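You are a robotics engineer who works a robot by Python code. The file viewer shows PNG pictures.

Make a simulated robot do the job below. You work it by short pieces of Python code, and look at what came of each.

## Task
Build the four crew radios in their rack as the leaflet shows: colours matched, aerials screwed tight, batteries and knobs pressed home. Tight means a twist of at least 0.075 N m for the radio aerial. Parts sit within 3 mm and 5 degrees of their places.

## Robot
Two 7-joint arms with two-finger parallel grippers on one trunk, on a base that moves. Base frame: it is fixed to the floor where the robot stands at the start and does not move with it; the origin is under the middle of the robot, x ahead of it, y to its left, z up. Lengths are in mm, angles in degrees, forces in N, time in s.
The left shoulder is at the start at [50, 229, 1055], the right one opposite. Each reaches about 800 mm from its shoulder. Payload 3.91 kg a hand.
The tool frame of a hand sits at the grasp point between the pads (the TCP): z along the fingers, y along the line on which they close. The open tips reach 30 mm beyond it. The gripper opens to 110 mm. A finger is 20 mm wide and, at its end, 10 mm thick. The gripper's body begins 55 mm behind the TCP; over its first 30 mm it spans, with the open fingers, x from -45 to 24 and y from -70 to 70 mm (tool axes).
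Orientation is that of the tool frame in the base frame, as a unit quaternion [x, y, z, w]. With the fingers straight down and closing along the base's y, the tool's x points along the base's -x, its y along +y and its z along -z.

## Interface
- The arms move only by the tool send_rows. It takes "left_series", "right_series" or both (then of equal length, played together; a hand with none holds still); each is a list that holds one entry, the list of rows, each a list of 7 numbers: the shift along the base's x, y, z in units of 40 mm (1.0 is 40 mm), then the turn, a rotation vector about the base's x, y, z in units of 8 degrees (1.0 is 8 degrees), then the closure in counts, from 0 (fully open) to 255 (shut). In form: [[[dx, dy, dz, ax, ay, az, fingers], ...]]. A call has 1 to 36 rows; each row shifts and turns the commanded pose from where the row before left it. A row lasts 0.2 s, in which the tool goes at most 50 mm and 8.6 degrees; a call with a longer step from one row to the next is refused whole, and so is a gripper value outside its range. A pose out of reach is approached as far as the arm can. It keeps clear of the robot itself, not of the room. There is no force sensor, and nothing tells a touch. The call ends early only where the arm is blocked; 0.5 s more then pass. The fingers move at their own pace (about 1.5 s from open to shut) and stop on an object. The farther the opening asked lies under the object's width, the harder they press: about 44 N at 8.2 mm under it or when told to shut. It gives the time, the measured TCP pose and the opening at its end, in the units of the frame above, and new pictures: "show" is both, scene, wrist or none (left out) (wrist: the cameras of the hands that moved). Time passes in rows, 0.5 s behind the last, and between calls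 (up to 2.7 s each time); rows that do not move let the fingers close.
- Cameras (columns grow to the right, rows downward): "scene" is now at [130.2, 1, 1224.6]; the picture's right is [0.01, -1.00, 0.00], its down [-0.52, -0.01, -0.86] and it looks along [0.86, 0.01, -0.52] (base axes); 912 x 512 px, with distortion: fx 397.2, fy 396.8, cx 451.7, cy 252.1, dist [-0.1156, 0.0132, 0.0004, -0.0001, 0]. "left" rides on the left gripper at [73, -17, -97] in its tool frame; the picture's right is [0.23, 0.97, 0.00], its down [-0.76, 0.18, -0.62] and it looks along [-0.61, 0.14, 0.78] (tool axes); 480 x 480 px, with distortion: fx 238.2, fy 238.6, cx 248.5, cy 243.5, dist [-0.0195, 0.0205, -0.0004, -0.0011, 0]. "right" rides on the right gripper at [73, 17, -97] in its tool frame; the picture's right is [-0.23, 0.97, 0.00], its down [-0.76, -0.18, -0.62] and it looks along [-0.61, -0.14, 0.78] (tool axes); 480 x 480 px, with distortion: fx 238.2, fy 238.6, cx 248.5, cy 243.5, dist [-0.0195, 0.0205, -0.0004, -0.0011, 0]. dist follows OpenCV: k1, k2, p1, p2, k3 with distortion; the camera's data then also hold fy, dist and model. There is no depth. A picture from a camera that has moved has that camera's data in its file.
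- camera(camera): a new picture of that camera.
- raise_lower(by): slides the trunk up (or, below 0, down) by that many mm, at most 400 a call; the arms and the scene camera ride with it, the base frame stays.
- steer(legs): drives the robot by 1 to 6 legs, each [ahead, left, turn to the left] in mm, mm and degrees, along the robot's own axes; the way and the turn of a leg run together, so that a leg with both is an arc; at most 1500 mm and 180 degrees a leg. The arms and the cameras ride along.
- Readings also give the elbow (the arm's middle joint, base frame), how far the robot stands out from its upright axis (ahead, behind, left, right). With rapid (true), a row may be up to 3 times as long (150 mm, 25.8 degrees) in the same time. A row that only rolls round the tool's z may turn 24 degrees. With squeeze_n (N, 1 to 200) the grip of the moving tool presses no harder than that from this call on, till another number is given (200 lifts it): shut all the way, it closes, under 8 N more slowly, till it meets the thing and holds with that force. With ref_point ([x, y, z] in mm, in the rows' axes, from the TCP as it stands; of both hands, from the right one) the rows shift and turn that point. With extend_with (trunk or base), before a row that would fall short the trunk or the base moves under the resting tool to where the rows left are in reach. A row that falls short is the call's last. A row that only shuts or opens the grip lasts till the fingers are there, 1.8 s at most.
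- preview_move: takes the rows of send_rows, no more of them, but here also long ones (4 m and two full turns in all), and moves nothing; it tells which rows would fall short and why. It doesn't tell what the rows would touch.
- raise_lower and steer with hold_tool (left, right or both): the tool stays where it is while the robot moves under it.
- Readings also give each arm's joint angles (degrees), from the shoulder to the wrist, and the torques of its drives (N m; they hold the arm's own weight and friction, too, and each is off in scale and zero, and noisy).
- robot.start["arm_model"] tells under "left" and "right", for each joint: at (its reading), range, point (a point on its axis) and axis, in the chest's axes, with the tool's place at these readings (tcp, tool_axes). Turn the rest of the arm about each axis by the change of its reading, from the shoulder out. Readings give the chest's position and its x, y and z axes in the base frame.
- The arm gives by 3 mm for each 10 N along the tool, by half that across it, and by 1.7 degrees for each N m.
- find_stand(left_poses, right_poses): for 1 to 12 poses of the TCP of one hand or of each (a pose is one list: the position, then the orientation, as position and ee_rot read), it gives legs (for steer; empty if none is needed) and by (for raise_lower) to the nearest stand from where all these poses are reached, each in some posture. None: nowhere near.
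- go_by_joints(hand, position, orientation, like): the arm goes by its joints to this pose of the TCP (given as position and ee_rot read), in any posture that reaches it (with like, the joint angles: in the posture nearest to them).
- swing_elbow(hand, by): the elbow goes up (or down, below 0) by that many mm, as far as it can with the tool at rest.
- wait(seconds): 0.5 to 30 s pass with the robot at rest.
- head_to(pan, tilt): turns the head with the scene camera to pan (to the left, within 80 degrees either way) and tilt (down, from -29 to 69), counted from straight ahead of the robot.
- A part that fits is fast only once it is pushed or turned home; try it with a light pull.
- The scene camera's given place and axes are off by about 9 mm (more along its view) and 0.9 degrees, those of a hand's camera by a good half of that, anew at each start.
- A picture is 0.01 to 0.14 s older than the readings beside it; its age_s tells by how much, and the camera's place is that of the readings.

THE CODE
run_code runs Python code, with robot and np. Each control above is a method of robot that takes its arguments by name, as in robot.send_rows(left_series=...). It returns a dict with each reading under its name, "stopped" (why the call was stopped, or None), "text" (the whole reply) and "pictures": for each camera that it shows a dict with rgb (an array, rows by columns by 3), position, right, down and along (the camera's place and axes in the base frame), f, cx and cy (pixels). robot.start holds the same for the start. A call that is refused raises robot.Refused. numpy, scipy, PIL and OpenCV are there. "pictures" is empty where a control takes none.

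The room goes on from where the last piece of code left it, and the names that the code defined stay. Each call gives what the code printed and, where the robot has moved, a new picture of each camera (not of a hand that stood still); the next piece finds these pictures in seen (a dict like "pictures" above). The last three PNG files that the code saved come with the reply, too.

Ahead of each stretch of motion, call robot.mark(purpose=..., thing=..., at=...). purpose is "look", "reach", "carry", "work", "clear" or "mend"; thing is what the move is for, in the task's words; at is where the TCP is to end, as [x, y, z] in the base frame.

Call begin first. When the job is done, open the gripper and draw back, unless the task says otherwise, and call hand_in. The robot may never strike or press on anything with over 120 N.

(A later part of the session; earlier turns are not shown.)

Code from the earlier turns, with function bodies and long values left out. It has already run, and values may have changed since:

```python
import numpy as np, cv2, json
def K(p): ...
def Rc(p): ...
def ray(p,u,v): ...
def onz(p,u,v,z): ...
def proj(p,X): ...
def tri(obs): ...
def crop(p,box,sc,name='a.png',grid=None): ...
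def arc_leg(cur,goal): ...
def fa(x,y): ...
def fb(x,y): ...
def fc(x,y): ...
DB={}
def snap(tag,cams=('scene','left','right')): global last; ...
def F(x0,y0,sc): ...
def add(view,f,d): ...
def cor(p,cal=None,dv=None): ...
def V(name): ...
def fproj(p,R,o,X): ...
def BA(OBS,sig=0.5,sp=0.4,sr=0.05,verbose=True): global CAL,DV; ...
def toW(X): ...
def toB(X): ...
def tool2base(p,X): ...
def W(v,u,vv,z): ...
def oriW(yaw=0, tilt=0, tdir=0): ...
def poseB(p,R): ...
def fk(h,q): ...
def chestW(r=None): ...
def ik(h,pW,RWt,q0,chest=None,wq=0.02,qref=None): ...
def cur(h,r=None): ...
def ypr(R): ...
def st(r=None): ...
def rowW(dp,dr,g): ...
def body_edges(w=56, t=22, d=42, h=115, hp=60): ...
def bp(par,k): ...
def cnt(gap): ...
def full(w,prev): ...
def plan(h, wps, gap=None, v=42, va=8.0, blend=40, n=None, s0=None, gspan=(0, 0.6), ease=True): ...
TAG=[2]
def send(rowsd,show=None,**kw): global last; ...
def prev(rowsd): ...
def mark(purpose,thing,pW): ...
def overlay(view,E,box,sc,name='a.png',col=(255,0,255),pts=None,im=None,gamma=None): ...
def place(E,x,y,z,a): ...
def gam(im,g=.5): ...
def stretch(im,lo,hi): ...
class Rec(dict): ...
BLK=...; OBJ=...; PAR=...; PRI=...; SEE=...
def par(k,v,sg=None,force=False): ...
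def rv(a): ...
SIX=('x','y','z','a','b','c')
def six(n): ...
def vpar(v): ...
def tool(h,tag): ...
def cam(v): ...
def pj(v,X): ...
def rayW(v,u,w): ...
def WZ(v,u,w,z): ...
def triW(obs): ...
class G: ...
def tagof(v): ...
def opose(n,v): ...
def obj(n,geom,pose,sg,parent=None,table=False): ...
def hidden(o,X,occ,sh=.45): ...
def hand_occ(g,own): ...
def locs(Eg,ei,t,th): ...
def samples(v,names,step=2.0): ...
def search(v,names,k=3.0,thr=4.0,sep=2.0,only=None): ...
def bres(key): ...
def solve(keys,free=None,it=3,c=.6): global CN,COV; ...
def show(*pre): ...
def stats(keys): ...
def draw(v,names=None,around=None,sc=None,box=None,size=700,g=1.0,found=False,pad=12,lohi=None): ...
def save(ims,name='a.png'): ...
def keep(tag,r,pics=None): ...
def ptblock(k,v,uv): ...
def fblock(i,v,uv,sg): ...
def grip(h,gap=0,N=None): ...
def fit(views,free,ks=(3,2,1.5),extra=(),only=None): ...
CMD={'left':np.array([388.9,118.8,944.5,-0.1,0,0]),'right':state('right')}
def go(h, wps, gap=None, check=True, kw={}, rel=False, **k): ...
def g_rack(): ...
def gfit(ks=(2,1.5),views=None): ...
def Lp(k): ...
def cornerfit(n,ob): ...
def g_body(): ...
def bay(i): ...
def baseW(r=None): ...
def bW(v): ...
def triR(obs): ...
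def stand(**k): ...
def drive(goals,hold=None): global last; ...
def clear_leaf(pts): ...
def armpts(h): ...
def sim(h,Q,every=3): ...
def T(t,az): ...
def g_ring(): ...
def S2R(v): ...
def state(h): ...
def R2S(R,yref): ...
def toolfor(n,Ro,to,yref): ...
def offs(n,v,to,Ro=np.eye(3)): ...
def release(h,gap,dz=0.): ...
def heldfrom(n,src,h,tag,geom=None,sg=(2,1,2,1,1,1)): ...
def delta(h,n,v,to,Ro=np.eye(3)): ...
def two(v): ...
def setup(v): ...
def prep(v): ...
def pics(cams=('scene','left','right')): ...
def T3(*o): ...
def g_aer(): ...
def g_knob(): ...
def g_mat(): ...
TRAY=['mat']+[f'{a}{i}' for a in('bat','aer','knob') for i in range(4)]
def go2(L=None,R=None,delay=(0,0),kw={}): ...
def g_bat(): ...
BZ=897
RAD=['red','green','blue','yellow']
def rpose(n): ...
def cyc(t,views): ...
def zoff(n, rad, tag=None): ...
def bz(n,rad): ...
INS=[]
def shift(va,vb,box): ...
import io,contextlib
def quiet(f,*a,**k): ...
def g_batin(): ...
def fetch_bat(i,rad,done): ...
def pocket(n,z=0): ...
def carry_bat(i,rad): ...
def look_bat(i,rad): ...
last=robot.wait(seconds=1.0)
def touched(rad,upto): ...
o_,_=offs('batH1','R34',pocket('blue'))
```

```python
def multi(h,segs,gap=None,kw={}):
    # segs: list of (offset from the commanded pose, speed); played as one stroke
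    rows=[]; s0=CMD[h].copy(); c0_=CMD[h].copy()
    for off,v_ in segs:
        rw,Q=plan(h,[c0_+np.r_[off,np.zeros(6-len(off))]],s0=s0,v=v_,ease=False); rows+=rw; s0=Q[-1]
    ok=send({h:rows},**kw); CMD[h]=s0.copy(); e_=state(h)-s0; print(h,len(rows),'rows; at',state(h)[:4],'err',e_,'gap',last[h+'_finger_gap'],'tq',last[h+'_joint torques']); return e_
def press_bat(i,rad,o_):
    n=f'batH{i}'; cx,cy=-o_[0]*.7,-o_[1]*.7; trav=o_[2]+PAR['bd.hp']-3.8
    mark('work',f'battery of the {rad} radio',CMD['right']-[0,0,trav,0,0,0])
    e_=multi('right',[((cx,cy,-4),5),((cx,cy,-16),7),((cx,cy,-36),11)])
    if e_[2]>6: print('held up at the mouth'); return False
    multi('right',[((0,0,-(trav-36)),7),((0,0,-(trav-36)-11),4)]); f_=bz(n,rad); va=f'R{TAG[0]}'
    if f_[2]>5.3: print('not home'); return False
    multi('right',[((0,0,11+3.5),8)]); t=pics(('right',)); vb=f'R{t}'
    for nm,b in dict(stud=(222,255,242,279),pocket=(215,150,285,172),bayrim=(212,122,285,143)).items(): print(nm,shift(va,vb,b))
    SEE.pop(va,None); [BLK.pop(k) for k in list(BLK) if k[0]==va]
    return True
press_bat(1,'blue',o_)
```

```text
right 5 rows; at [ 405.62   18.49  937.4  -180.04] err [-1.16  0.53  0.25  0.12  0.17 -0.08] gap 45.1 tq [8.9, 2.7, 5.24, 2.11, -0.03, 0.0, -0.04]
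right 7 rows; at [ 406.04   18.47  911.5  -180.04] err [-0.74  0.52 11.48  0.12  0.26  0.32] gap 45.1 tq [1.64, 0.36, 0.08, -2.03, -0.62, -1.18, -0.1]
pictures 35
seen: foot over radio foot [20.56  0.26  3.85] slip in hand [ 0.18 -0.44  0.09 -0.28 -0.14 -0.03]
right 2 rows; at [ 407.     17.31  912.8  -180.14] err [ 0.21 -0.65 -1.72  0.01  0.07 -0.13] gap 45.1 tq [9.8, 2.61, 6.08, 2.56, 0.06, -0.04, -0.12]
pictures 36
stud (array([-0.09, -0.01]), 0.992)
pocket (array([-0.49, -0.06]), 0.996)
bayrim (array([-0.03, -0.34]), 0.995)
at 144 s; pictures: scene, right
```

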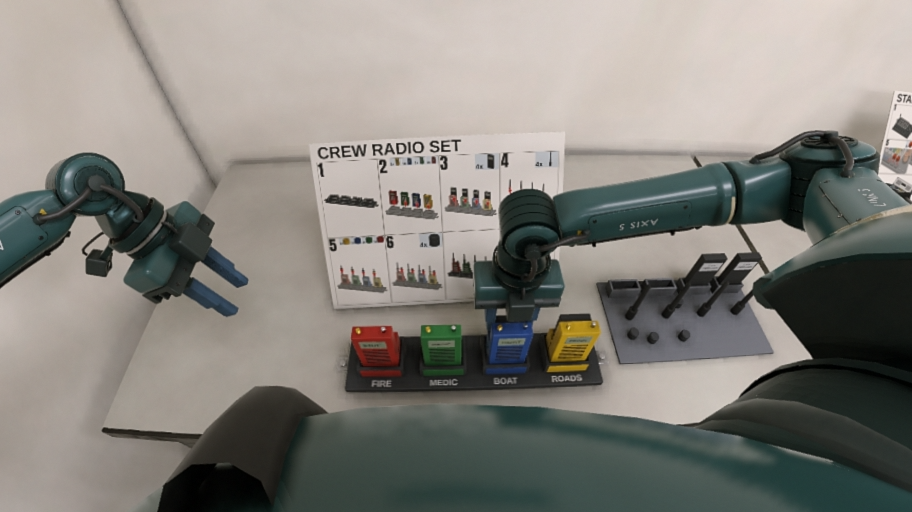

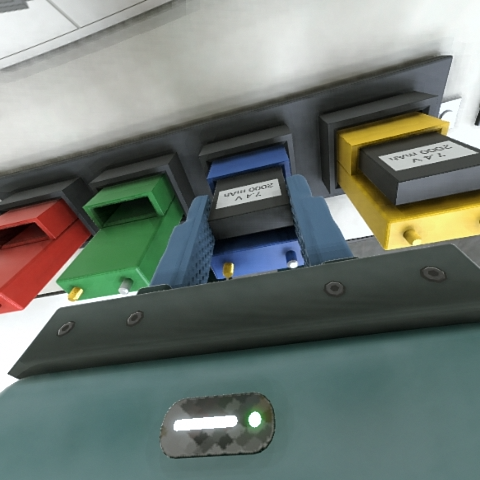

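```python
def look_bat(i,rad,done):
    n=f'batH{i}'; t=pics(('right','scene')); touched(done,t)
    quiet(fit,cyc(t,dict(R=['rack']+RAD+INS+[n],S=['rack']+RAD+INS+[n])),[n,done,'in_'+done],ks=(3,2,1.5)); stats([k for k in BLK if k[0]==f'R{t}']); print(done,six(done),six('in_'+done))
    o_,r_=offs(n,f'R{t}',pocket(rad)); p_=tool('right',t)[1]; print('true-cmd',p_-CMD['right'][:3])
    save([draw(f'R{t}',box=(195,110,305,220),size=400,g=.7)]); return o_
fetch_bat(2,'green','blue'); tg=carry_bat(2,'green'); o_=look_bat(2,'green','blue')
```

```text
right 1 rows; at [ 406.22   17.26  911.9  -180.04   -0.3     0.13] err [-0.57 -0.69  1.88  0.12  0.09  0.13] gap 45.1 q [60.9, 55.8, -91.7, 118.6, -117.7, 76.0, 88.3] tq [7.76, 1.75, 4.2, 1.51, 0.17, 0.0, -0.06]
at battery, err [-3.2  -0.49 -0.6  -0.04  0.04 -0.11]
right gap 45.4 [ 524.37 -368.22  896.3  -180.04   -0.11   -0.04]
pictures 37
[   1.53    0.   -111.32    0.      0.07  179.87]
right 22 rows; at [ 404.28  119.57  969.8  -180.04    0.04   -0.11] err [-2.5   0.9  -1.74 -0.16 -0.03 -0.11] gap 45.4 q [62.9, 37.9, -80.8, 112.9, -112.6, 90.8, 94.7] tq [11.59, 1.17, 5.88, 1.95, -0.06, 0.0, -0.06]
pictures 38
R38/rack:539,0.43 R38/red:156,0.26 R38/green:84,0.25 R38/blue:157,0.21 R38/yellow:50,0.58 R38/in_yellow:3,0.72 R38/in_blue:178,0.18 R38/batH2:209,0.27
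blue [383.15  18.05 796.19   0.02   0.18  -0.33] [20.55  0.17  3.68  0.2  -0.04  0.15]
offset [-1.7   0.88  6.41] rot [-0.19  0.12  0.02]
true-cmd [-1.88  1.43 -1.17]
at 156 s; pictures: scene, right, a.png
```

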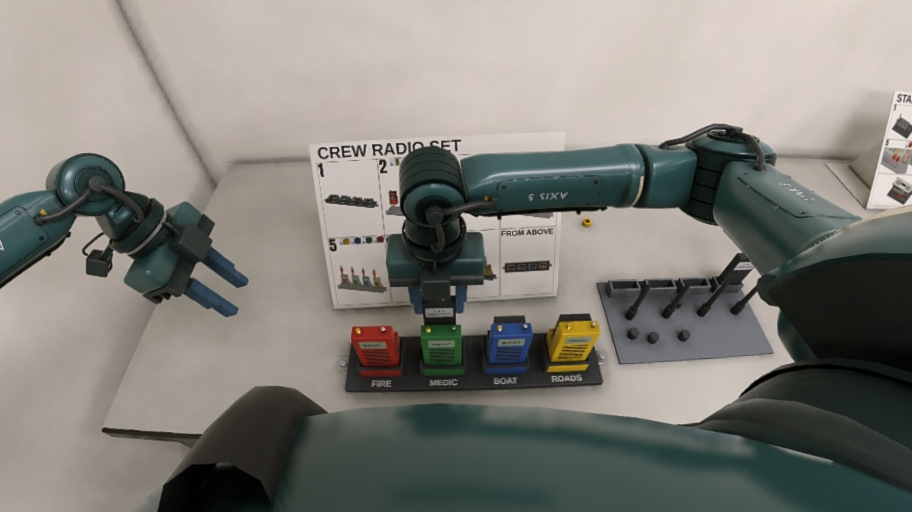

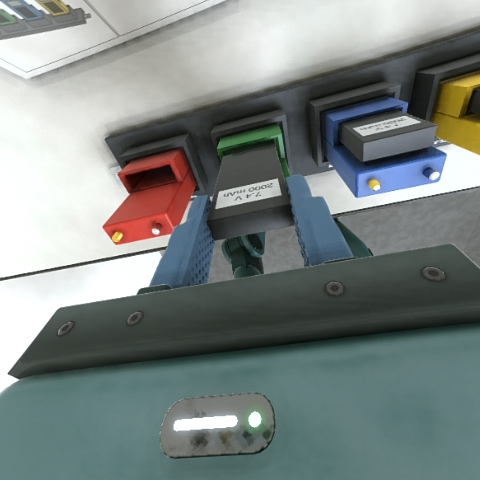

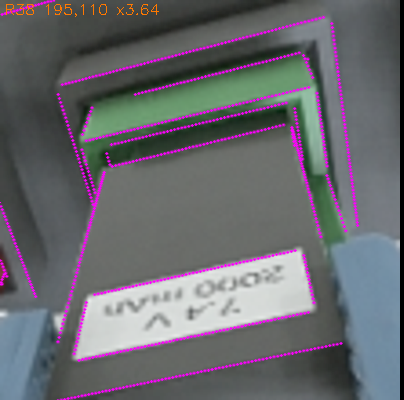

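```python
ok=press_bat(2,'green',o_); print(ok)
```

```text
right 5 rows; at [ 406.75  119.41  935.7  -179.93] err [-1.22  1.36  0.16 -0.06 -0.01  0.15] gap 45.4 tq [10.99, 1.1, 5.63, 1.58, -0.25, -0.33, -0.1]
right 7 rows; at [ 406.04  119.43  910.3  -179.93] err [-1.92  1.39  9.7  -0.06 -0.18 -0.04] gap 45.4 tq [3.63, 0.91, 0.26, -1.9, -0.66, -0.95, -0.13]
pictures 39
seen: foot over radio foot [20.99  0.2   3.96] slip in hand [ 0.13 -0.52  0.08 -0.33 -0.11  0.05]
right 2 rows; at [ 407.17  119.25  912.5  -180.04] err [-0.8   1.21 -2.6  -0.16 -0.28 -0.08] gap 45.4 tq [12.27, 1.13, 6.49, 2.59, 0.04, 0.08, -0.05]
pictures 40
stud (array([0.13, 0.13]), 0.997)
pocket (array([-0.58, -0.21]), 0.99)
bayrim (array([-0.1 , -1.09]), 0.994)
True
at 159 s; pictures: scene, right
```

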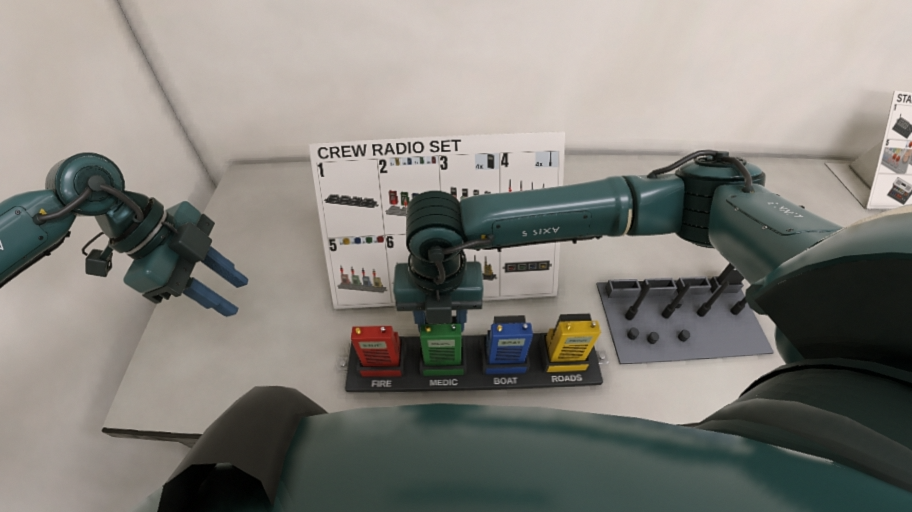

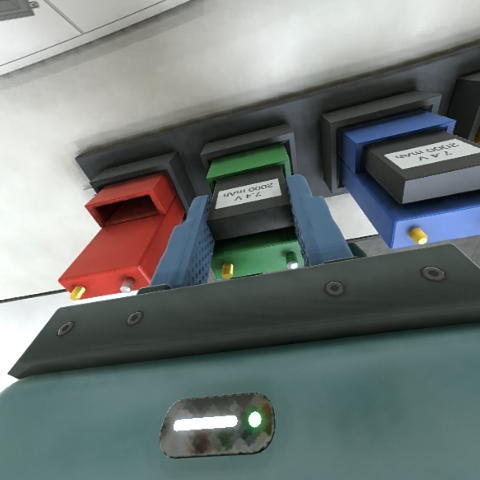

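```python
import inspect
def fetch_bat(i,rad,done):
    go('right',[(0,0,-4.5)],rel=True,v=5)
    mark('clear',f'battery of the {done} radio',CMD['right']+[0,0,45,0,0,0]); release('right',57)
    obj('in_'+done,g_bat,[20.7,0,3.7,0,0,0],[.5,.5,2,.3,.3,.5],parent=done); INS.append('in_'+done)
    b=six(f'bat{i}'); G_=np.array([b[0]+5.3,b[1],BZ,-180,0,0]); c_=CMD['right']
    mark('reach',f'battery for the {rad} radio',G_)
    rows1,Q1=plan('right',[(c_[0],c_[1],968,-180,0,0),(G_[0],G_[1],968),(G_[0],G_[1],930)],s0=c_,blend=[22,25],v=38,gap=60)
    rows2,Q2=plan('right',[G_],s0=Q1[-1],v=11,ease=False)
    for r_ in rows2: r_[6]=rows1[-1][6]
    assert 'every row' in prev({'right':rows1+rows2})[0]
    send({'right':rows1+rows2}); CMD['right']=G_.copy(); e_=state('right')-G_; print('at battery, err',e_)
    assert np.abs(e_[:3]).max()<5.5
    grip('right',0,44); t=pics(('right','scene'))
    quiet(fit,{f'R{t}':TRAY+['rack']},[f'bat{i}'],ks=(4,3,2))
    n=f'batH{i}'; heldfrom(n,f'bat{i}','right',t,sg=(2,1,2,.7,1.5,.7)); PAR[n+'.y']=0; PAR[n+'.a']=0; PRI[n+'.y']=(0,.7); PRI[n+'.a']=(0,.5)
    TRAY.remove(f'bat{i}'); print(six(n))
fetch_bat(3,'red','green'); tg=carry_bat(3,'red'); o_=look_bat(3,'red','green')
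```

```text
right 1 rows; at [ 405.6   118.88  910.7  -180.04   -0.15    0.06] err [-2.37  0.84  0.1  -0.16 -0.22  0.06] gap 45.4 q [57.4, 36.7, -84.1, 107.2, -119.0, 84.5, 92.2] tq [10.55, 0.64, 5.23, 1.56, -0.01, -0.17, -0.12]
at battery, err [-2.01  1.04  0.2  -0.04 -0.15  0.06]
right gap 45.0 [ 527.6  -439.08  897.3  -180.04   -0.3     0.13]
pictures 41
[   4.44    0.   -113.18    0.      0.09  179.62]
right 27 rows; at [ 408.9   217.19  971.5  -180.04   -0.3     0.13] err [-0.97 -0.93 -1.69 -0.42 -0.38  0.13] gap 45.0 q [61.5, 19.2, -76.5, 96.1, -116.6, 95.9, 93.9] tq [13.04, -1.06, 5.85, 2.51, -0.09, -0.04, -0.06]
pictures 42
R42/rack:394,0.41 R42/red:70,0.33 R42/green:156,0.20 R42/blue:60,0.62 R42/in_blue:8,0.38 R42/in_green:173,0.23 R42/batH3:206,0.22
green [384.14 119.21 796.32   0.     0.12  -0.23] [20.75  0.06  3.53  0.17 -0.11  0.11]
offset [-1.41 -1.81  6.77] rot [-0.12  0.13  0.1 ]
true-cmd [-1.85 -1.25 -1.05]
at 173 s; pictures: scene, right, a.png
```

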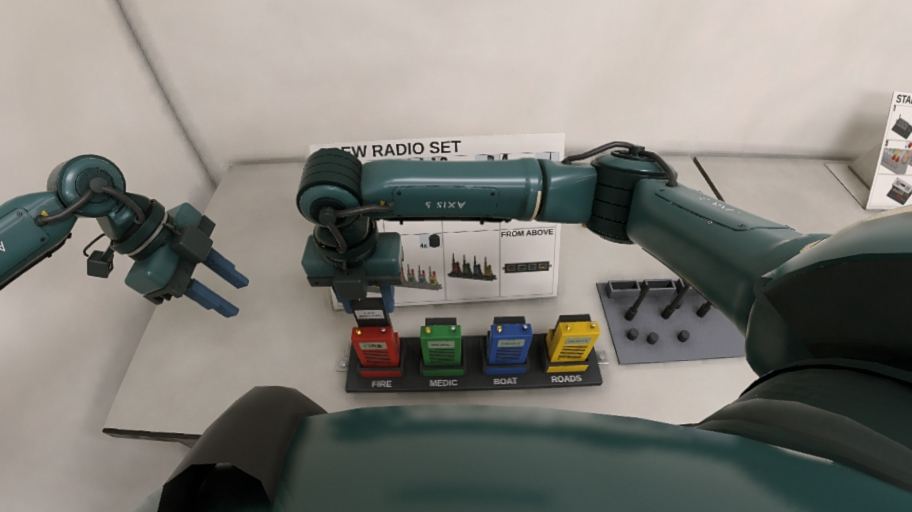

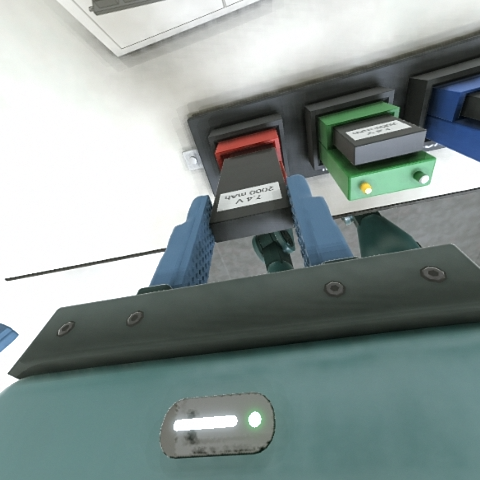

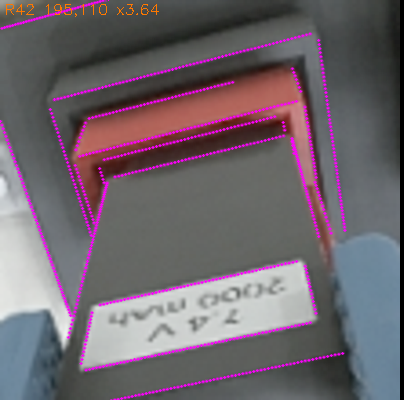

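```python
ok=press_bat(3,'red',o_); print(ok)
save([gam(crop(DB['R36'],(60,270,140,310),9,None),.8),gam(crop(DB['L13'],(365,255,455,305),8,None),.8)],'a.png')
save([gam(crop(DB['R38'],(355,160,450,200),8,None),.8),gam(crop(DB['L12'],(195,235,300,280),6,None),.8)],'b.png')
```

```text
right 5 rows; at [ 409.66  218.58  936.3  -180.04] err [-1.2  -0.81 -0.89 -0.42  0.28  0.02] gap 45.0 tq [13.2, -0.18, 6.01, 1.22, -0.87, -0.02, -0.14]
right 7 rows; at [ 408.32  218.83  912.1  -180.04] err [-2.54 -0.55 10.21 -0.42 -0.21  0.32] gap 45.0 tq [4.71, -0.73, 0.02, -1.03, -0.29, -1.07, -0.08]
pictures 43
seen: foot over radio foot [20.81  0.21  4.23] slip in hand [ 0.16 -0.41  0.2  -0.25 -0.16 -0.05]
right 2 rows; at [ 407.66  218.22  913.9  -180.04] err [-3.2  -1.16 -2.49 -0.42 -0.28  0.17] gap 45.0 tq [13.89, -1.25, 6.6, 2.83, 0.06, 0.09, -0.09]
pictures 44
stud (array([-0.03,  0.22]), 0.993)
pocket (array([-0.99, -0.03]), 0.979)
bayrim (array([-1.1 , -1.62]), 0.995)
True
at 177 s; pictures: scene, right, a.png, b.png
```

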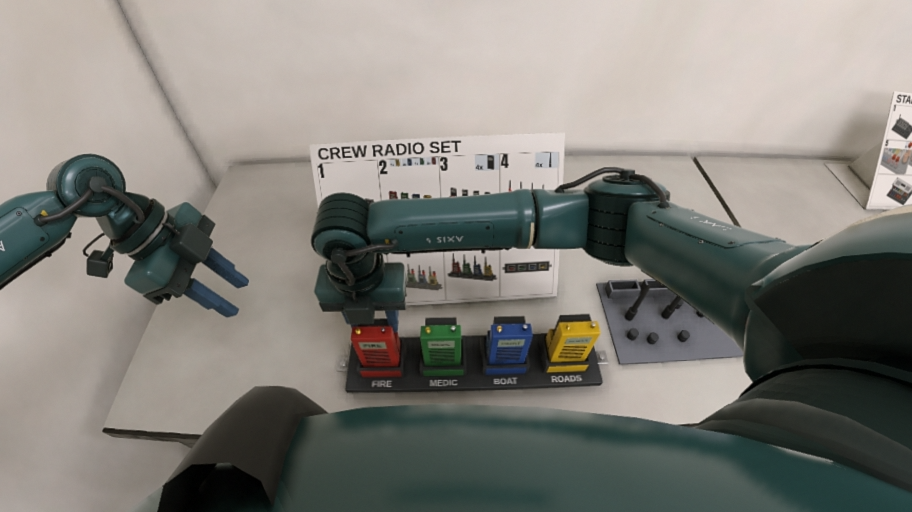

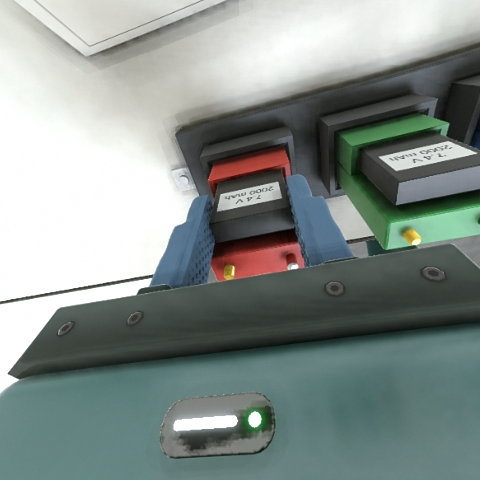

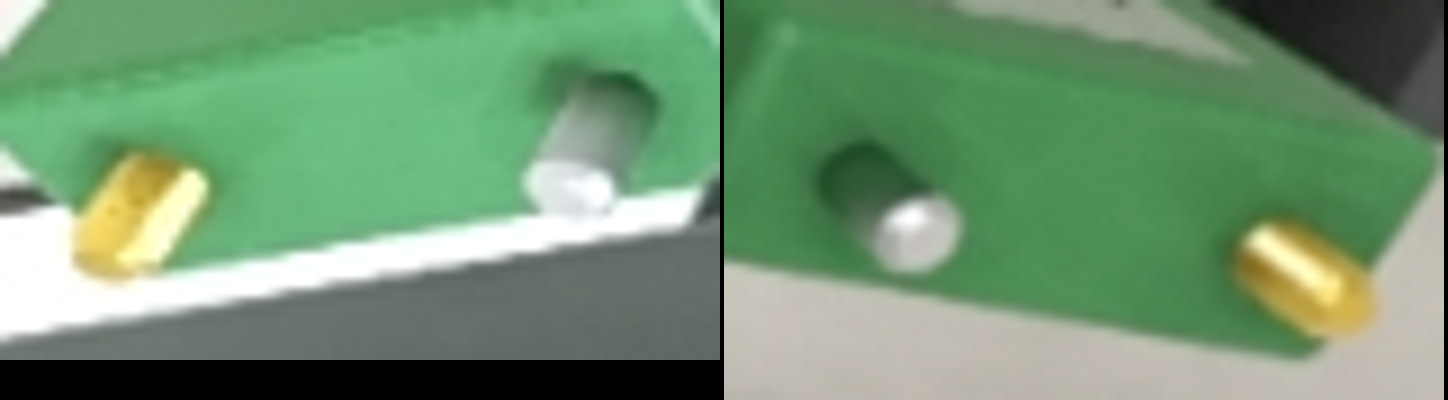

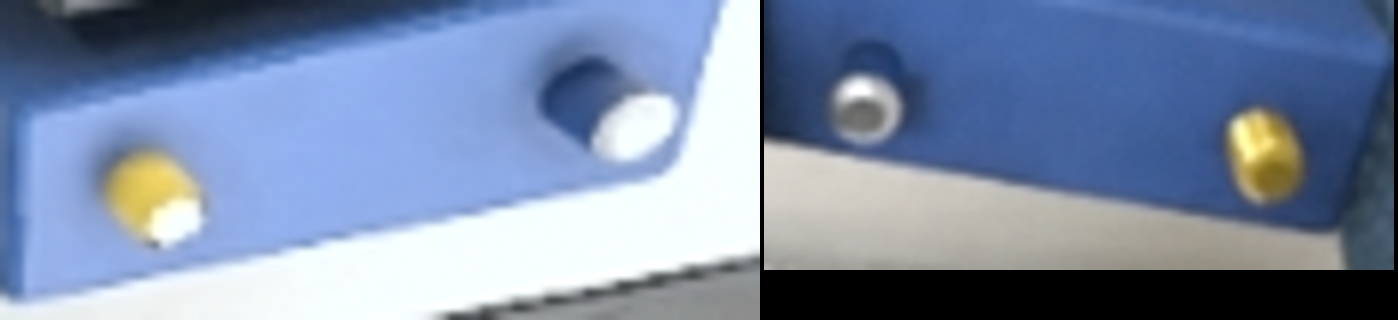

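```python
obj('greenOld',g_body,[383.83,118.97,795.87,.12,.21,-.37],[.2,.2,.2,.1,.1,.1])
quiet(fit,{'R36':['rack','greenOld','red','yellow','in_yellow']},[],ks=(3,2,1.5),only=['rack','greenOld','yellow','in_yellow'])
quiet(fit,{'L13':['rack','greenOld']},[],ks=(2,1.5))
def triL(obs):
    A=np.zeros((3,3));b=np.zeros(3);L=[]
    for v,n,uv in obs:
        o,d=rayW(v,*uv); R,t_=opose(n,v); o=R.T@(o-t_); d=R.T@d; M=np.eye(3)-np.outer(d,d);A+=M;b+=M@o;L.append((M,o))
    X=np.linalg.solve(A,b); return X,[np.linalg.norm(M@(X-o)).round(2) for M,o in L]
fa_=F(60,270,9); fb_=F(365,255,8); fc_=F(355,160,8); fd_=F(195,235,6)
print('stud tip',triL([('R36','greenOld',fa_(108,252)),('L13','greenOld',fb_(624,310)),('R38','blue',fc_(176,222)),('L12','blueH',fd_(507,175))]))
print('stud foot',triL([('R36','greenOld',fa_(165,183)),('L13','greenOld',fb_(551,258)),('R38','blue',fc_(143,187))]))
print('shaft tip',triL([('R36','greenOld',fa_(575,195)),('L13','greenOld',fb_(189,238)),('R38','blue',fc_(637,130)),('L12','blueH',fd_(102,111))]))
print('shaft foot',triL([('R36','greenOld',fa_(617,105)),('L13','greenOld',fb_(136,183)),('R38','blue',fc_(582,95))]))
SEE['R36']=['rack','greenOld']; [BLK.pop(k) for k in list(BLK) if k[0]=='R36' and k[1] not in SEE['R36']]
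show('ae','aer0','aer1','aer2','aer3','mt','ZT')
```

```text
stud tip (array([  0.41,  17.9 , 123.28]), [np.float64(0.5), np.float64(0.3), np.float64(0.32), np.float64(0.08)])
stud foot (array([  0.4 ,  17.88, 116.65]), [np.float64(0.2), np.float64(0.16), np.float64(0.1)])
shaft tip (array([  0.45, -18.  , 124.14]), [np.float64(0.45), np.float64(0.32), np.float64(0.13), np.float64(0.35)])
shaft foot (array([  0.55, -17.91, 116.62]), [np.float64(0.27), np.float64(0.24), np.float64(0.11)])
ae rb=7.67 hb=24.16 r0=5.06 r1=3.53 h=100.29
aer0 x=469.43 y=-223.77
aer1 x=469.48 y=-295.86
aer2 x=469.27 y=-367.84
aer3 x=469.17 y=-439.92
mt x0=377.74 x1=550.05 y0=-482.73 y1=-180.58 z=0.19 hx=10.83 hy=26.91 hz=26.96 bx=525.67 by=-222.08 bp=72.03
ZT =782.35
at 177 s; pictures: none, as the robot has not moved
```

```python
STUD=np.array([.25,17.9,116.4]); SHAFT=np.array([.25,-17.9,116.4])
def at(rad,L):
    R,t_=opose(rad,'S4'); return R@np.array(L,float)+t_
go('right',[(0,0,-4.5)],rel=True,v=5)
mark('clear','battery of the red radio',CMD['right']+[0,0,45,0,0,0]); release('right',57)
obj('in_red',g_bat,[20.7,0,3.7,0,0,0],[.5,.5,2,.3,.3,.5],parent='red'); INS.append('in_red')
a=six('aer0'); c_=CMD['right']; mark('reach','aerial for the red radio',[a[0],a[1],832])
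go('right',[(c_[0],c_[1],975,-180,0,0),(a[0],a[1],965,-90),(a[0],a[1],858,-90)],blend=[25,35],v=36,gap=34,gspan=(.25,.7))
t=pics(('right','scene'))
fit({f'R{t}':TRAY+['rack']},[],ks=(3,2,1.5)); print(tool('right',t)[1]-np.r_[a[:2],858])
im=draw(f'R{t}',box=(150,130,350,330),size=800,g=.6)
R_,t_=tool('right',t)
for u in pj(f'R{t}',np.linspace([24,-70,-55],[24,70,-55],30)@R_.T+t_): cv2.circle(im,tuple(int(x) for x in (u-[150,130]+.5)*4),2,(255,255,0),-1)
save([im])
```

```text
right 1 rows; at [ 409.65  218.43  911.7  -180.04   -0.19    0.17] err [-1.21 -0.95 -0.19 -0.42 -0.28  0.17] gap 45.0 q [57.0, 18.1, -80.0, 90.3, -121.4, 89.1, 91.2] tq [12.86, -1.64, 5.85, 2.91, -0.03, -0.1, -0.08]
right 19 rows; at [ 467.83 -224.14  856.8   -89.83   -0.41   -0.07] err [-1.59 -0.37 -1.2   0.17 -0.41 -0.07] gap 34.1 q [42.9, 82.5, -83.3, 99.2, -104.1, 51.7, -47.2] tq [5.9, 8.09, 5.01, 0.49, -0.09, -0.03, -0.01]
pictures 45
R45/mat:328,1.57 R45/aer0:82,0.61 R45/aer1:20,0.22 R45/knob0:54,0.50 R45/knob2:4,0.09 R45/rack:88,0.42
R45 x=0.25(0.05) y=0.21(0.08) z=-0.17(0.10) a=-0.03(0.06) b=0.06(0.04) c=-0.01(0.03)
[-1.19 -0.61 -0.71]
at 182 s; pictures: scene, right, a.png
```

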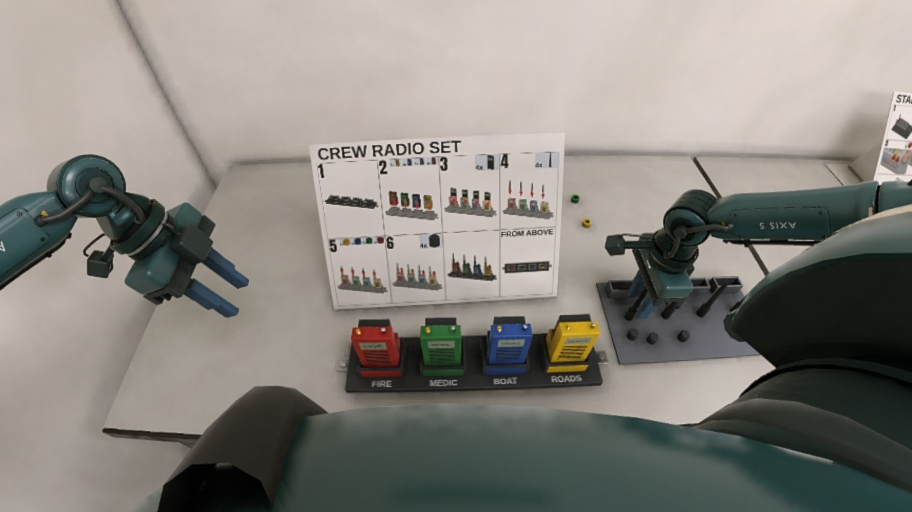

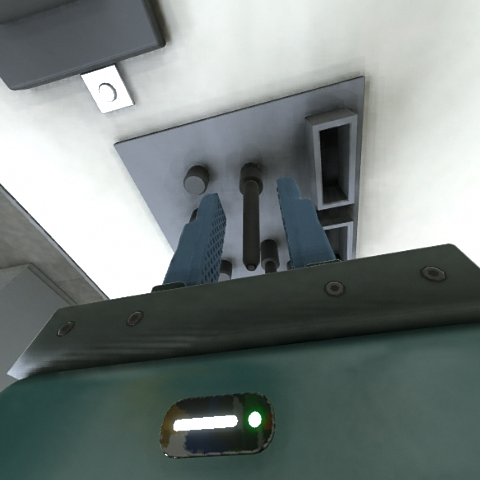

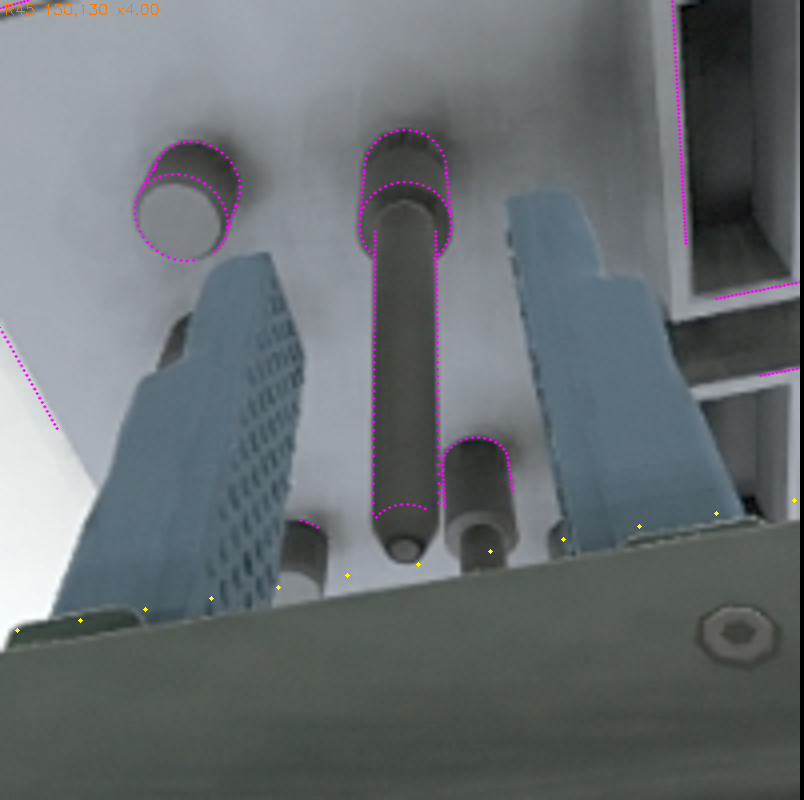

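```python
def onaxis(v,uv,xy):
    o,d=rayW(v,*uv); s_=((np.array(xy)-o[:2])@d[:2])/(d[:2]@d[:2]); return o+s_*d
f=F(150,130,4); a=six('aer0')
print('tip',onaxis('R45',f(404,549),a[:2]),'cone start',onaxis('R45',f(405,520),a[:2]))
print(triW([('R45',*f(404,549)),('R23',*F(180,60,3.333)(289,603))]))
for k,v_ in dict(hc=98,rt=1.4).items(): par('ae.'+k,v_,2)
PAR['ae.h']=103.5; PRI['ae.h']=(103.5,2)
def g_aer():
    P=lambda k:PAR['ae.'+k]; g=G(); g.cyl(0,0,0,P('hb'),P('rb')); g.cyl(0,0,P('hb'),P('hc'),P('r0'),P('r1'),top=False,bot=False); g.cyl(0,0,P('hc'),P('h'),P('r1'),P('rt'),bot=False); return g
def g_mat():
    P=lambda k:PAR['mt.'+k]; g=G(); g.box(P('x0'),P('x1'),P('y0'),P('y1'),0,P('z'),bot=False,side=False)
    for i in range(4):
        y=P('by')-i*P('bp'); x=P('bx'); g.occ.append(('b',x-P('hx'),x+P('hx'),y-P('hy'),y+P('hy'),P('z'),P('hz')))
    return g
OBJ['mat']['geom']=g_mat
for k,v_ in dict(bx=524.4,by=-223.6,hx=13,hy=29,hz=24).items(): PAR['mt.'+k]=v_
for i in range(4): OBJ[f'aer{i}']['geom']=g_aer
for k in [k for k in BLK if k[1].startswith('aer') or k[1]=='mat']: BLK.pop(k)
gfit((2.5,1.5),[v for v in SEE if 'mat' in SEE[v] and tagof(v) in(1,2,9,22,23,25,33,37,41,45)]); show('ae','kn','mt','aer0','aer1','aer2','aer3','knob0','knob1','knob2','knob3','R45'); stats([k for k in BLK if k[0]=='R45'])
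print(tool('right',45)[1]-np.r_[six('aer0')[:2],858])
```

```text
tip [ 469.26 -223.73  886.15] cone start [ 469.37 -223.75  881.7 ]
(array([ 469.61, -223.93,  885.34]), [array([ 0.9, -1.2]), array([0.4, 0.6])])
calS x=-1.02(0.26) y=3.13(0.36) z=1.41(0.55) a=-0.40(0.03) b=0.10(0.02) c=1.16(0.02) f=-0.15(0.08)
calL x=2.52(0.15) y=-4.09(0.18) z=-12.42(0.29) a=-0.22(0.03) b=-0.05(0.02) c=-0.17(0.02) f=0.00(0.07)
calR x=0.02(0.14) y=5.23(0.20) z=0.95(0.26) a=-0.10(0.03) b=-0.32(0.02) c=0.13(0.02) f=-0.08(0.06)
biasS =0.05(0.01)
biasL =0.12(0.02)
biasR =0.02(0.01)
ZT =782.43(0.20)
fing x=9.60(0.19) z=30.18(0.35) g=0.80(0.17)
ae rb=7.72(0.03) hb=24.72(0.16) r0=5.06(0.05) r1=3.61(0.07) h=103.08(0.16) hc=98.05(2.00) rt=1.08(0.09)
kn r=8.20(0.03) h=15.33(0.12)
mt x0=377.86(0.17) x1=550.01(0.16) y0=-482.59(0.24) y1=-180.83(0.14) z=0.25(0.10) hx=12.00(3.00) hy=29.00(3.00) hz=22.00(3.00) bx=524.50(3.00) by=-223.00(3.00) bp=72.00(3.00)
aer0 x=469.30(0.14) y=-223.84(0.14)
aer1 x=469.43(0.16) y=-296.00(0.16)
aer2 x=469.25(0.17) y=-367.99(0.18)
aer3 x=469.17(0.18) y=-440.08(0.21)
knob0 x=430.35(0.14) y=-217.41(0.14)
knob1 x=420.14(0.15) y=-251.55(0.15)
knob2 x=421.25(0.17) y=-311.25(0.17)
knob3 x=490.54(0.19) y=-325.39(0.20)
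R45 x=0.39(0.18) y=0.04(0.22) z=0.19(0.21) a=-0.02(0.06) b=0.01(0.05) c=0.03(0.04)
R45/mat:220,1.05 R45/aer0:81,0.31 R45/aer1:19,0.17 R45/knob0:56,0.41 R45/knob1:2,0.22 R45/knob2:4,0.14 R45/rack:88,0.69
[-0.92 -0.71 -0.35]
at 182 s; pictures: none, as the robot has not moved
```

```python
a=six('aer0'); AZ=841
go('right',[(a[0]+.8,a[1]+.5,AZ,-90,0,0)],gap=22,v=9)
grip('right',0,20); t=pics(('right','scene'))
fit({f'R{t}':TRAY+['rack']},['aer0'],ks=(3,2,1.5))
heldfrom('aerH0','aer0','right',t,sg=(1,.4,1,1,1.5,1e-3)); print(six('aerH0'))
save([draw(f'R{t}',box=(180,160,320,300),size=600,g=.6)])
```

```text
right 4 rows; at [ 465.98 -222.45  839.9   -89.94   -0.41   -0.07] err [-4.12  0.89 -1.1   0.06 -0.41 -0.07] gap 21.4 q [41.6, 80.5, -83.9, 97.1, -104.9, 49.9, -46.9] tq [6.23, 8.21, 4.95, 0.55, 0.02, 0.05, -0.08]
right gap 8.4 [ 467.54 -222.5   841.8   -90.04   -0.42    0.18]
pictures 46
R46/mat:238,0.22 R46/aer0:30,0.29 R46/knob0:57,0.51 R46/knob1:19,0.48 R46/rack:78,2.67
aer0 x=468.44(0.16) y=-223.88(0.12)
R46 x=0.31(0.10) y=-0.08(0.09) z=1.13(0.15) a=0.01(0.06) b=0.13(0.06) c=0.01(0.04)
[  1.3   -0.15 -57.88  -0.08  -0.44  90.04]
at 185 s; pictures: scene, right, a.png
```

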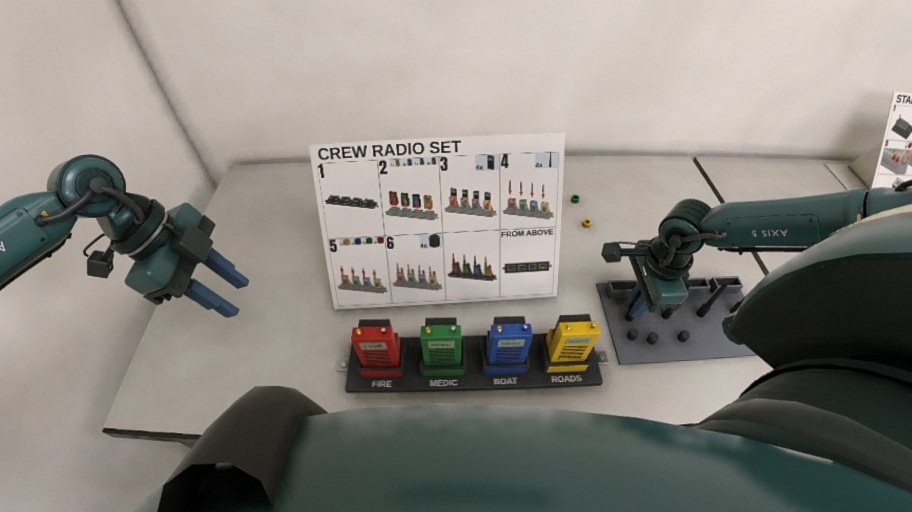

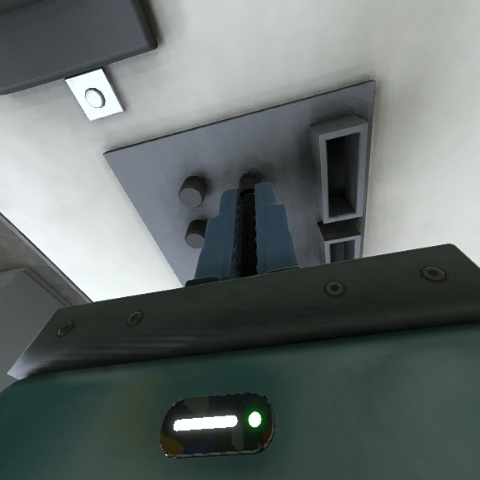

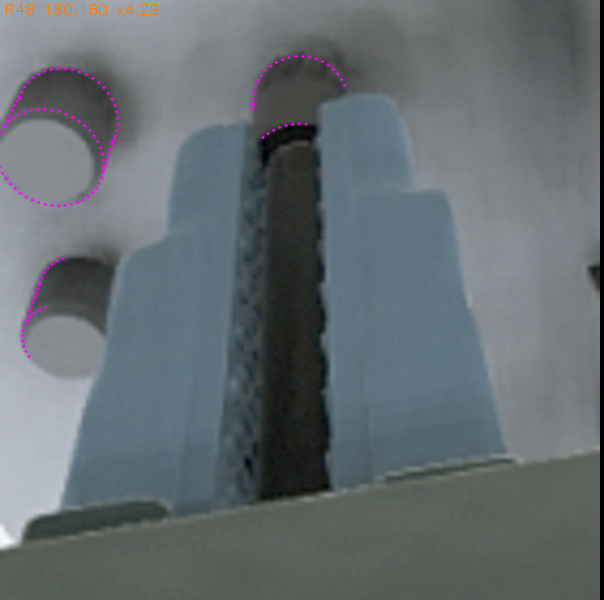

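```python
def tipgoal(n,X,yaw):
    d=six(n); return np.r_[np.array(X)-rv([0,0,yaw])@d[:3],yaw,0,0]
TRAY.remove('aer0'); touched('red',46)
tg=tipgoal('aerH0',at('red',STUD)+[0,0,14],70); c_=CMD['right']; print(tg)
mark('carry','aerial for the red radio',tg-[0,0,12,0,0,0])
wp=[(c_[0],c_[1],930,-90),(440,-170,1015,-55),(tg[0],tg[1],1015,70),tuple(tg)]
ok=go('right',wp,blend=[40,50,18],v=34); print({k:last[k] for k in last if 'allow' in k})
t=pics()
fit(cyc(t,dict(R=['rack']+RAD+INS+['aerH0'],S=['rack']+RAD+INS+['aerH0'],L=['rack']+RAD+INS+['aerH0'])),['aerH0','red','in_red'],ks=(3,2,1.5))
offs('aerH0',f'R{t}',at('red',STUD))
save([draw(f'R{t}',box=(195,130,305,240),size=550,g=.6),draw(f'S{t}',around=['aerH0'],size=450,g=.6,pad=20),draw(f'L{t}',box=(190,215,260,285),size=400,g=.6)])
```

```text
[384.2  234.63 983.99  70.     0.     0.  ]
right 25 rows; at [382.26 234.59 982.8   69.86  -0.08   0.14] err [-1.94 -0.04 -1.19 -0.14 -0.08  0.14] gap 8.4 q [71.5, 16.8, -87.2, 97.3, -107.7, 89.7, -148.0] tq [12.94, -0.76, 6.36, 1.54, -0.05, -0.01, -0.01]
{"right joints allow a turn about the tool's z of": [330.0, -20.0]}
pictures 47
R47/rack:464,0.45 R47/red:71,0.29 R47/green:52,0.22 R47/in_green:55,0.25 R47/in_red:32,0.05 R47/aerH0:26,0.46 S47/rack:486,0.27 S47/red:37,0.34 S47/green:57,0.24 S47/blue:57,0.37 S47/yellow:65,0.27 S47/in_yellow:18,0.15 S47/in_blue:15,0.19 S47/in_green:19,0.16 S47/aerH0:9,0.28 L47/rack:151,0.31 L47/red:26,0.23 L47/in_green:8,0.12 L47/in_red:17,0.24 L47/aerH0:10,0.60
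aerH0 x=0.60(0.18) y=0.10(0.16) z=-56.41(0.28) a=0.79(0.74) b=0.60(0.40)
red x=383.66(0.20) y=218.06(0.19) z=796.35(0.23) a=0.23(0.13) b=0.06(0.12) c=0.14(0.17)
in_red x=20.72(0.35) y=-0.00(0.32) z=3.34(0.32) a=0.05(0.19) b=-0.03(0.21) c=-0.06(0.33)
R47 x=0.59(0.13) y=0.37(0.12) z=0.90(0.19) a=0.01(0.04) b=0.10(0.04) c=-0.01(0.04)
S47 x=0.09(0.32) y=-0.09(0.33) z=-0.21(0.24) a=-0.02(0.03) b=0.01(0.03) c=0.01(0.02)
L47 x=-0.75(0.25) y=0.04(0.38) z=-0.05(0.36) a=-0.01(0.06) b=0.02(0.06) c=0.02(0.05)
offset [-1.72 -0.07 15.38] rot [  1.64   0.67 159.92]
at 190 s; pictures: scene, right, a.png
```

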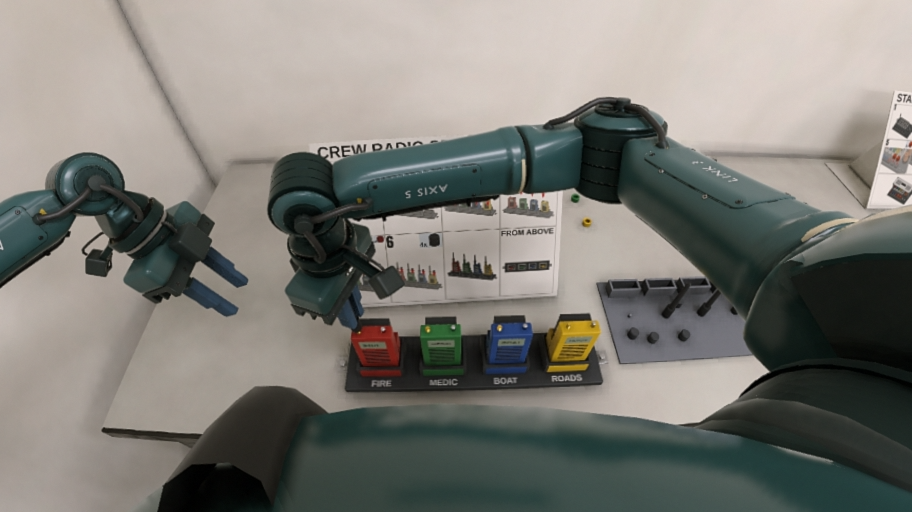

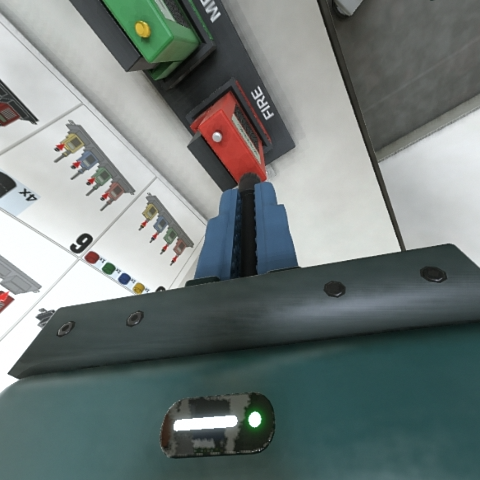

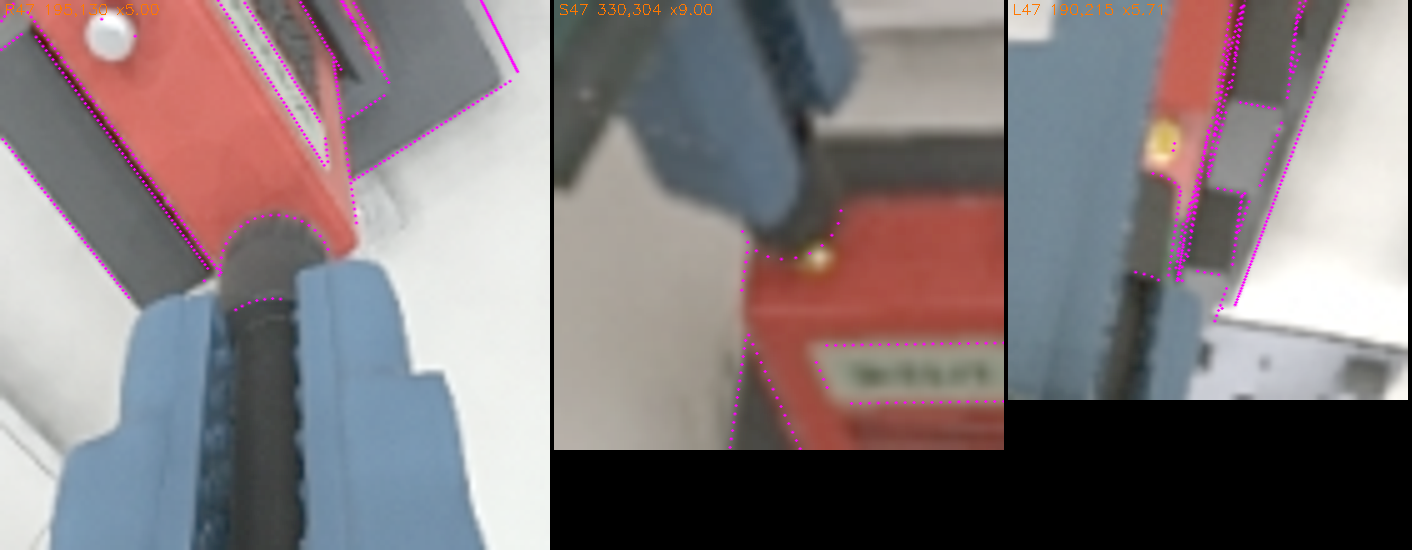

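```python
def look_tip(n,rad,L,cams='RSL',free=(),img=True):
    t=pics(tuple(dict(R='right',S='scene',L='left')[c] for c in cams)); ns=['rack']+RAD+INS+[n]
    quiet(fit,{c+str(t):ns for c in cams},[rad]+list(free),ks=(2.5,1.5))
    v=cams[0]+str(t); h=OBJ[n]['parent']; o_=opose(n,v)[1]-at(rad,L); print('offset',o_,'true-cmd',tool(h,t)[1]-CMD[h][:3],'held',six(n)[:5],[(c,len(bres((c+str(t),n)))) for c in cams if (c+str(t),n) in BLK])
    if img:
        ims=[]
        for c in cams:
            u=pj(c+str(t),at(rad,L)+[0,0,8])[0]; hw=dict(R=40,S=20,L=25)[c] if c!=h[0].upper() else 40
            ims.append(draw(c+str(t),box=(int(u[0]-hw),int(u[1]-hw),int(u[0]-hw)+2*hw,int(u[1]-hw)+2*hw),size=380,g=.6))
        save(ims)
    return o_
go('right',[(1.8,0,-5.5)],rel=True,v=3)
o_=look_tip('aerH0','red',STUD,free=['aerH0'])
```

```text
right 4 rows; at [382.33 234.65 977.5   69.86   0.03   0.11] err [-3.67  0.03 -0.99 -0.14  0.03  0.11] gap 8.4 q [71.0, 16.8, -87.6, 97.0, -108.3, 89.0, -148.2] tq [12.64, -0.41, 6.25, 1.17, -0.02, 0.0, -0.08]
pictures 48
offset [-1.29 -0.76  9.04] true-cmd [-3.22 -0.58 -0.06] held [  0.64   0.08 -56.53   0.74   0.65] [('R', 27), ('S', 8), ('L', 9)]
at 191 s; pictures: scene, right, a.png
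```

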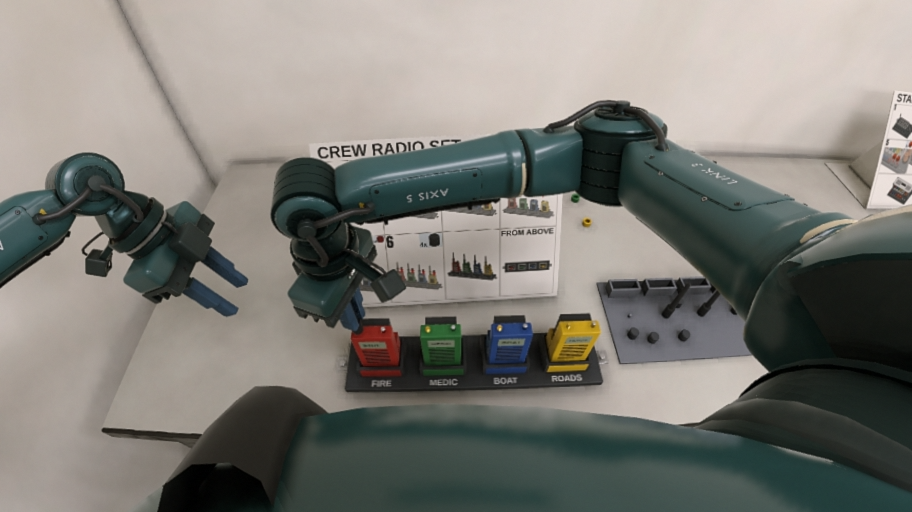

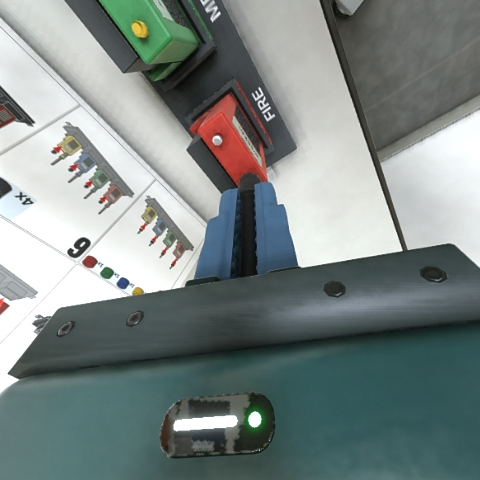

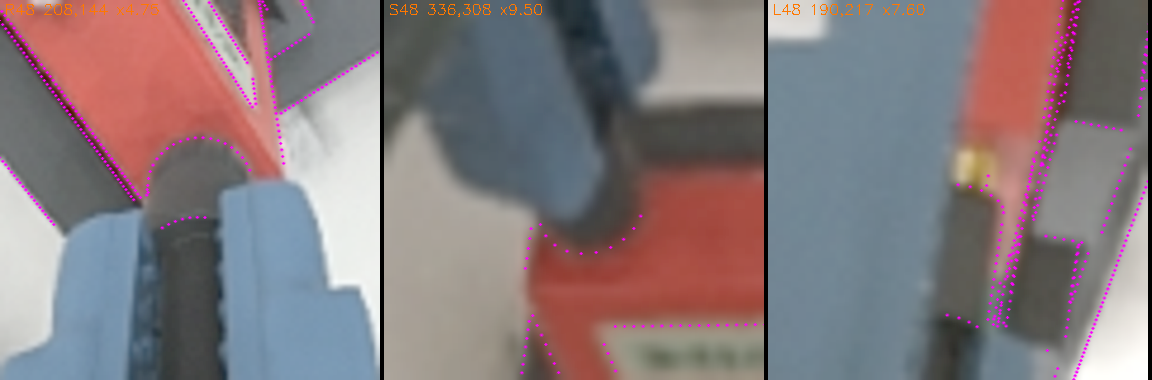

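```python
multi('right',[((1.0,.7,-1),1),((1.0,.7,-6),2)])
o_=look_tip('aerH0','red',STUD,free=['aerH0'])
```

```text
right 5 rows; at [384.4  235.08 970.9   69.86] err [-2.6  -0.25 -1.59 -0.14 -0.08  0.14] gap 8.4 tq [12.97, -0.95, 5.77, 1.15, 0.0, 0.32, -0.02]
pictures 49
offset [0.62 0.2  3.16] true-cmd [-2.33 -0.8   0.38] held [  0.45  -0.08 -56.51   0.47   1.05] [('R', 27), ('S', 9), ('L', 6)]
at 193 s; pictures: scene, right, a.png
```

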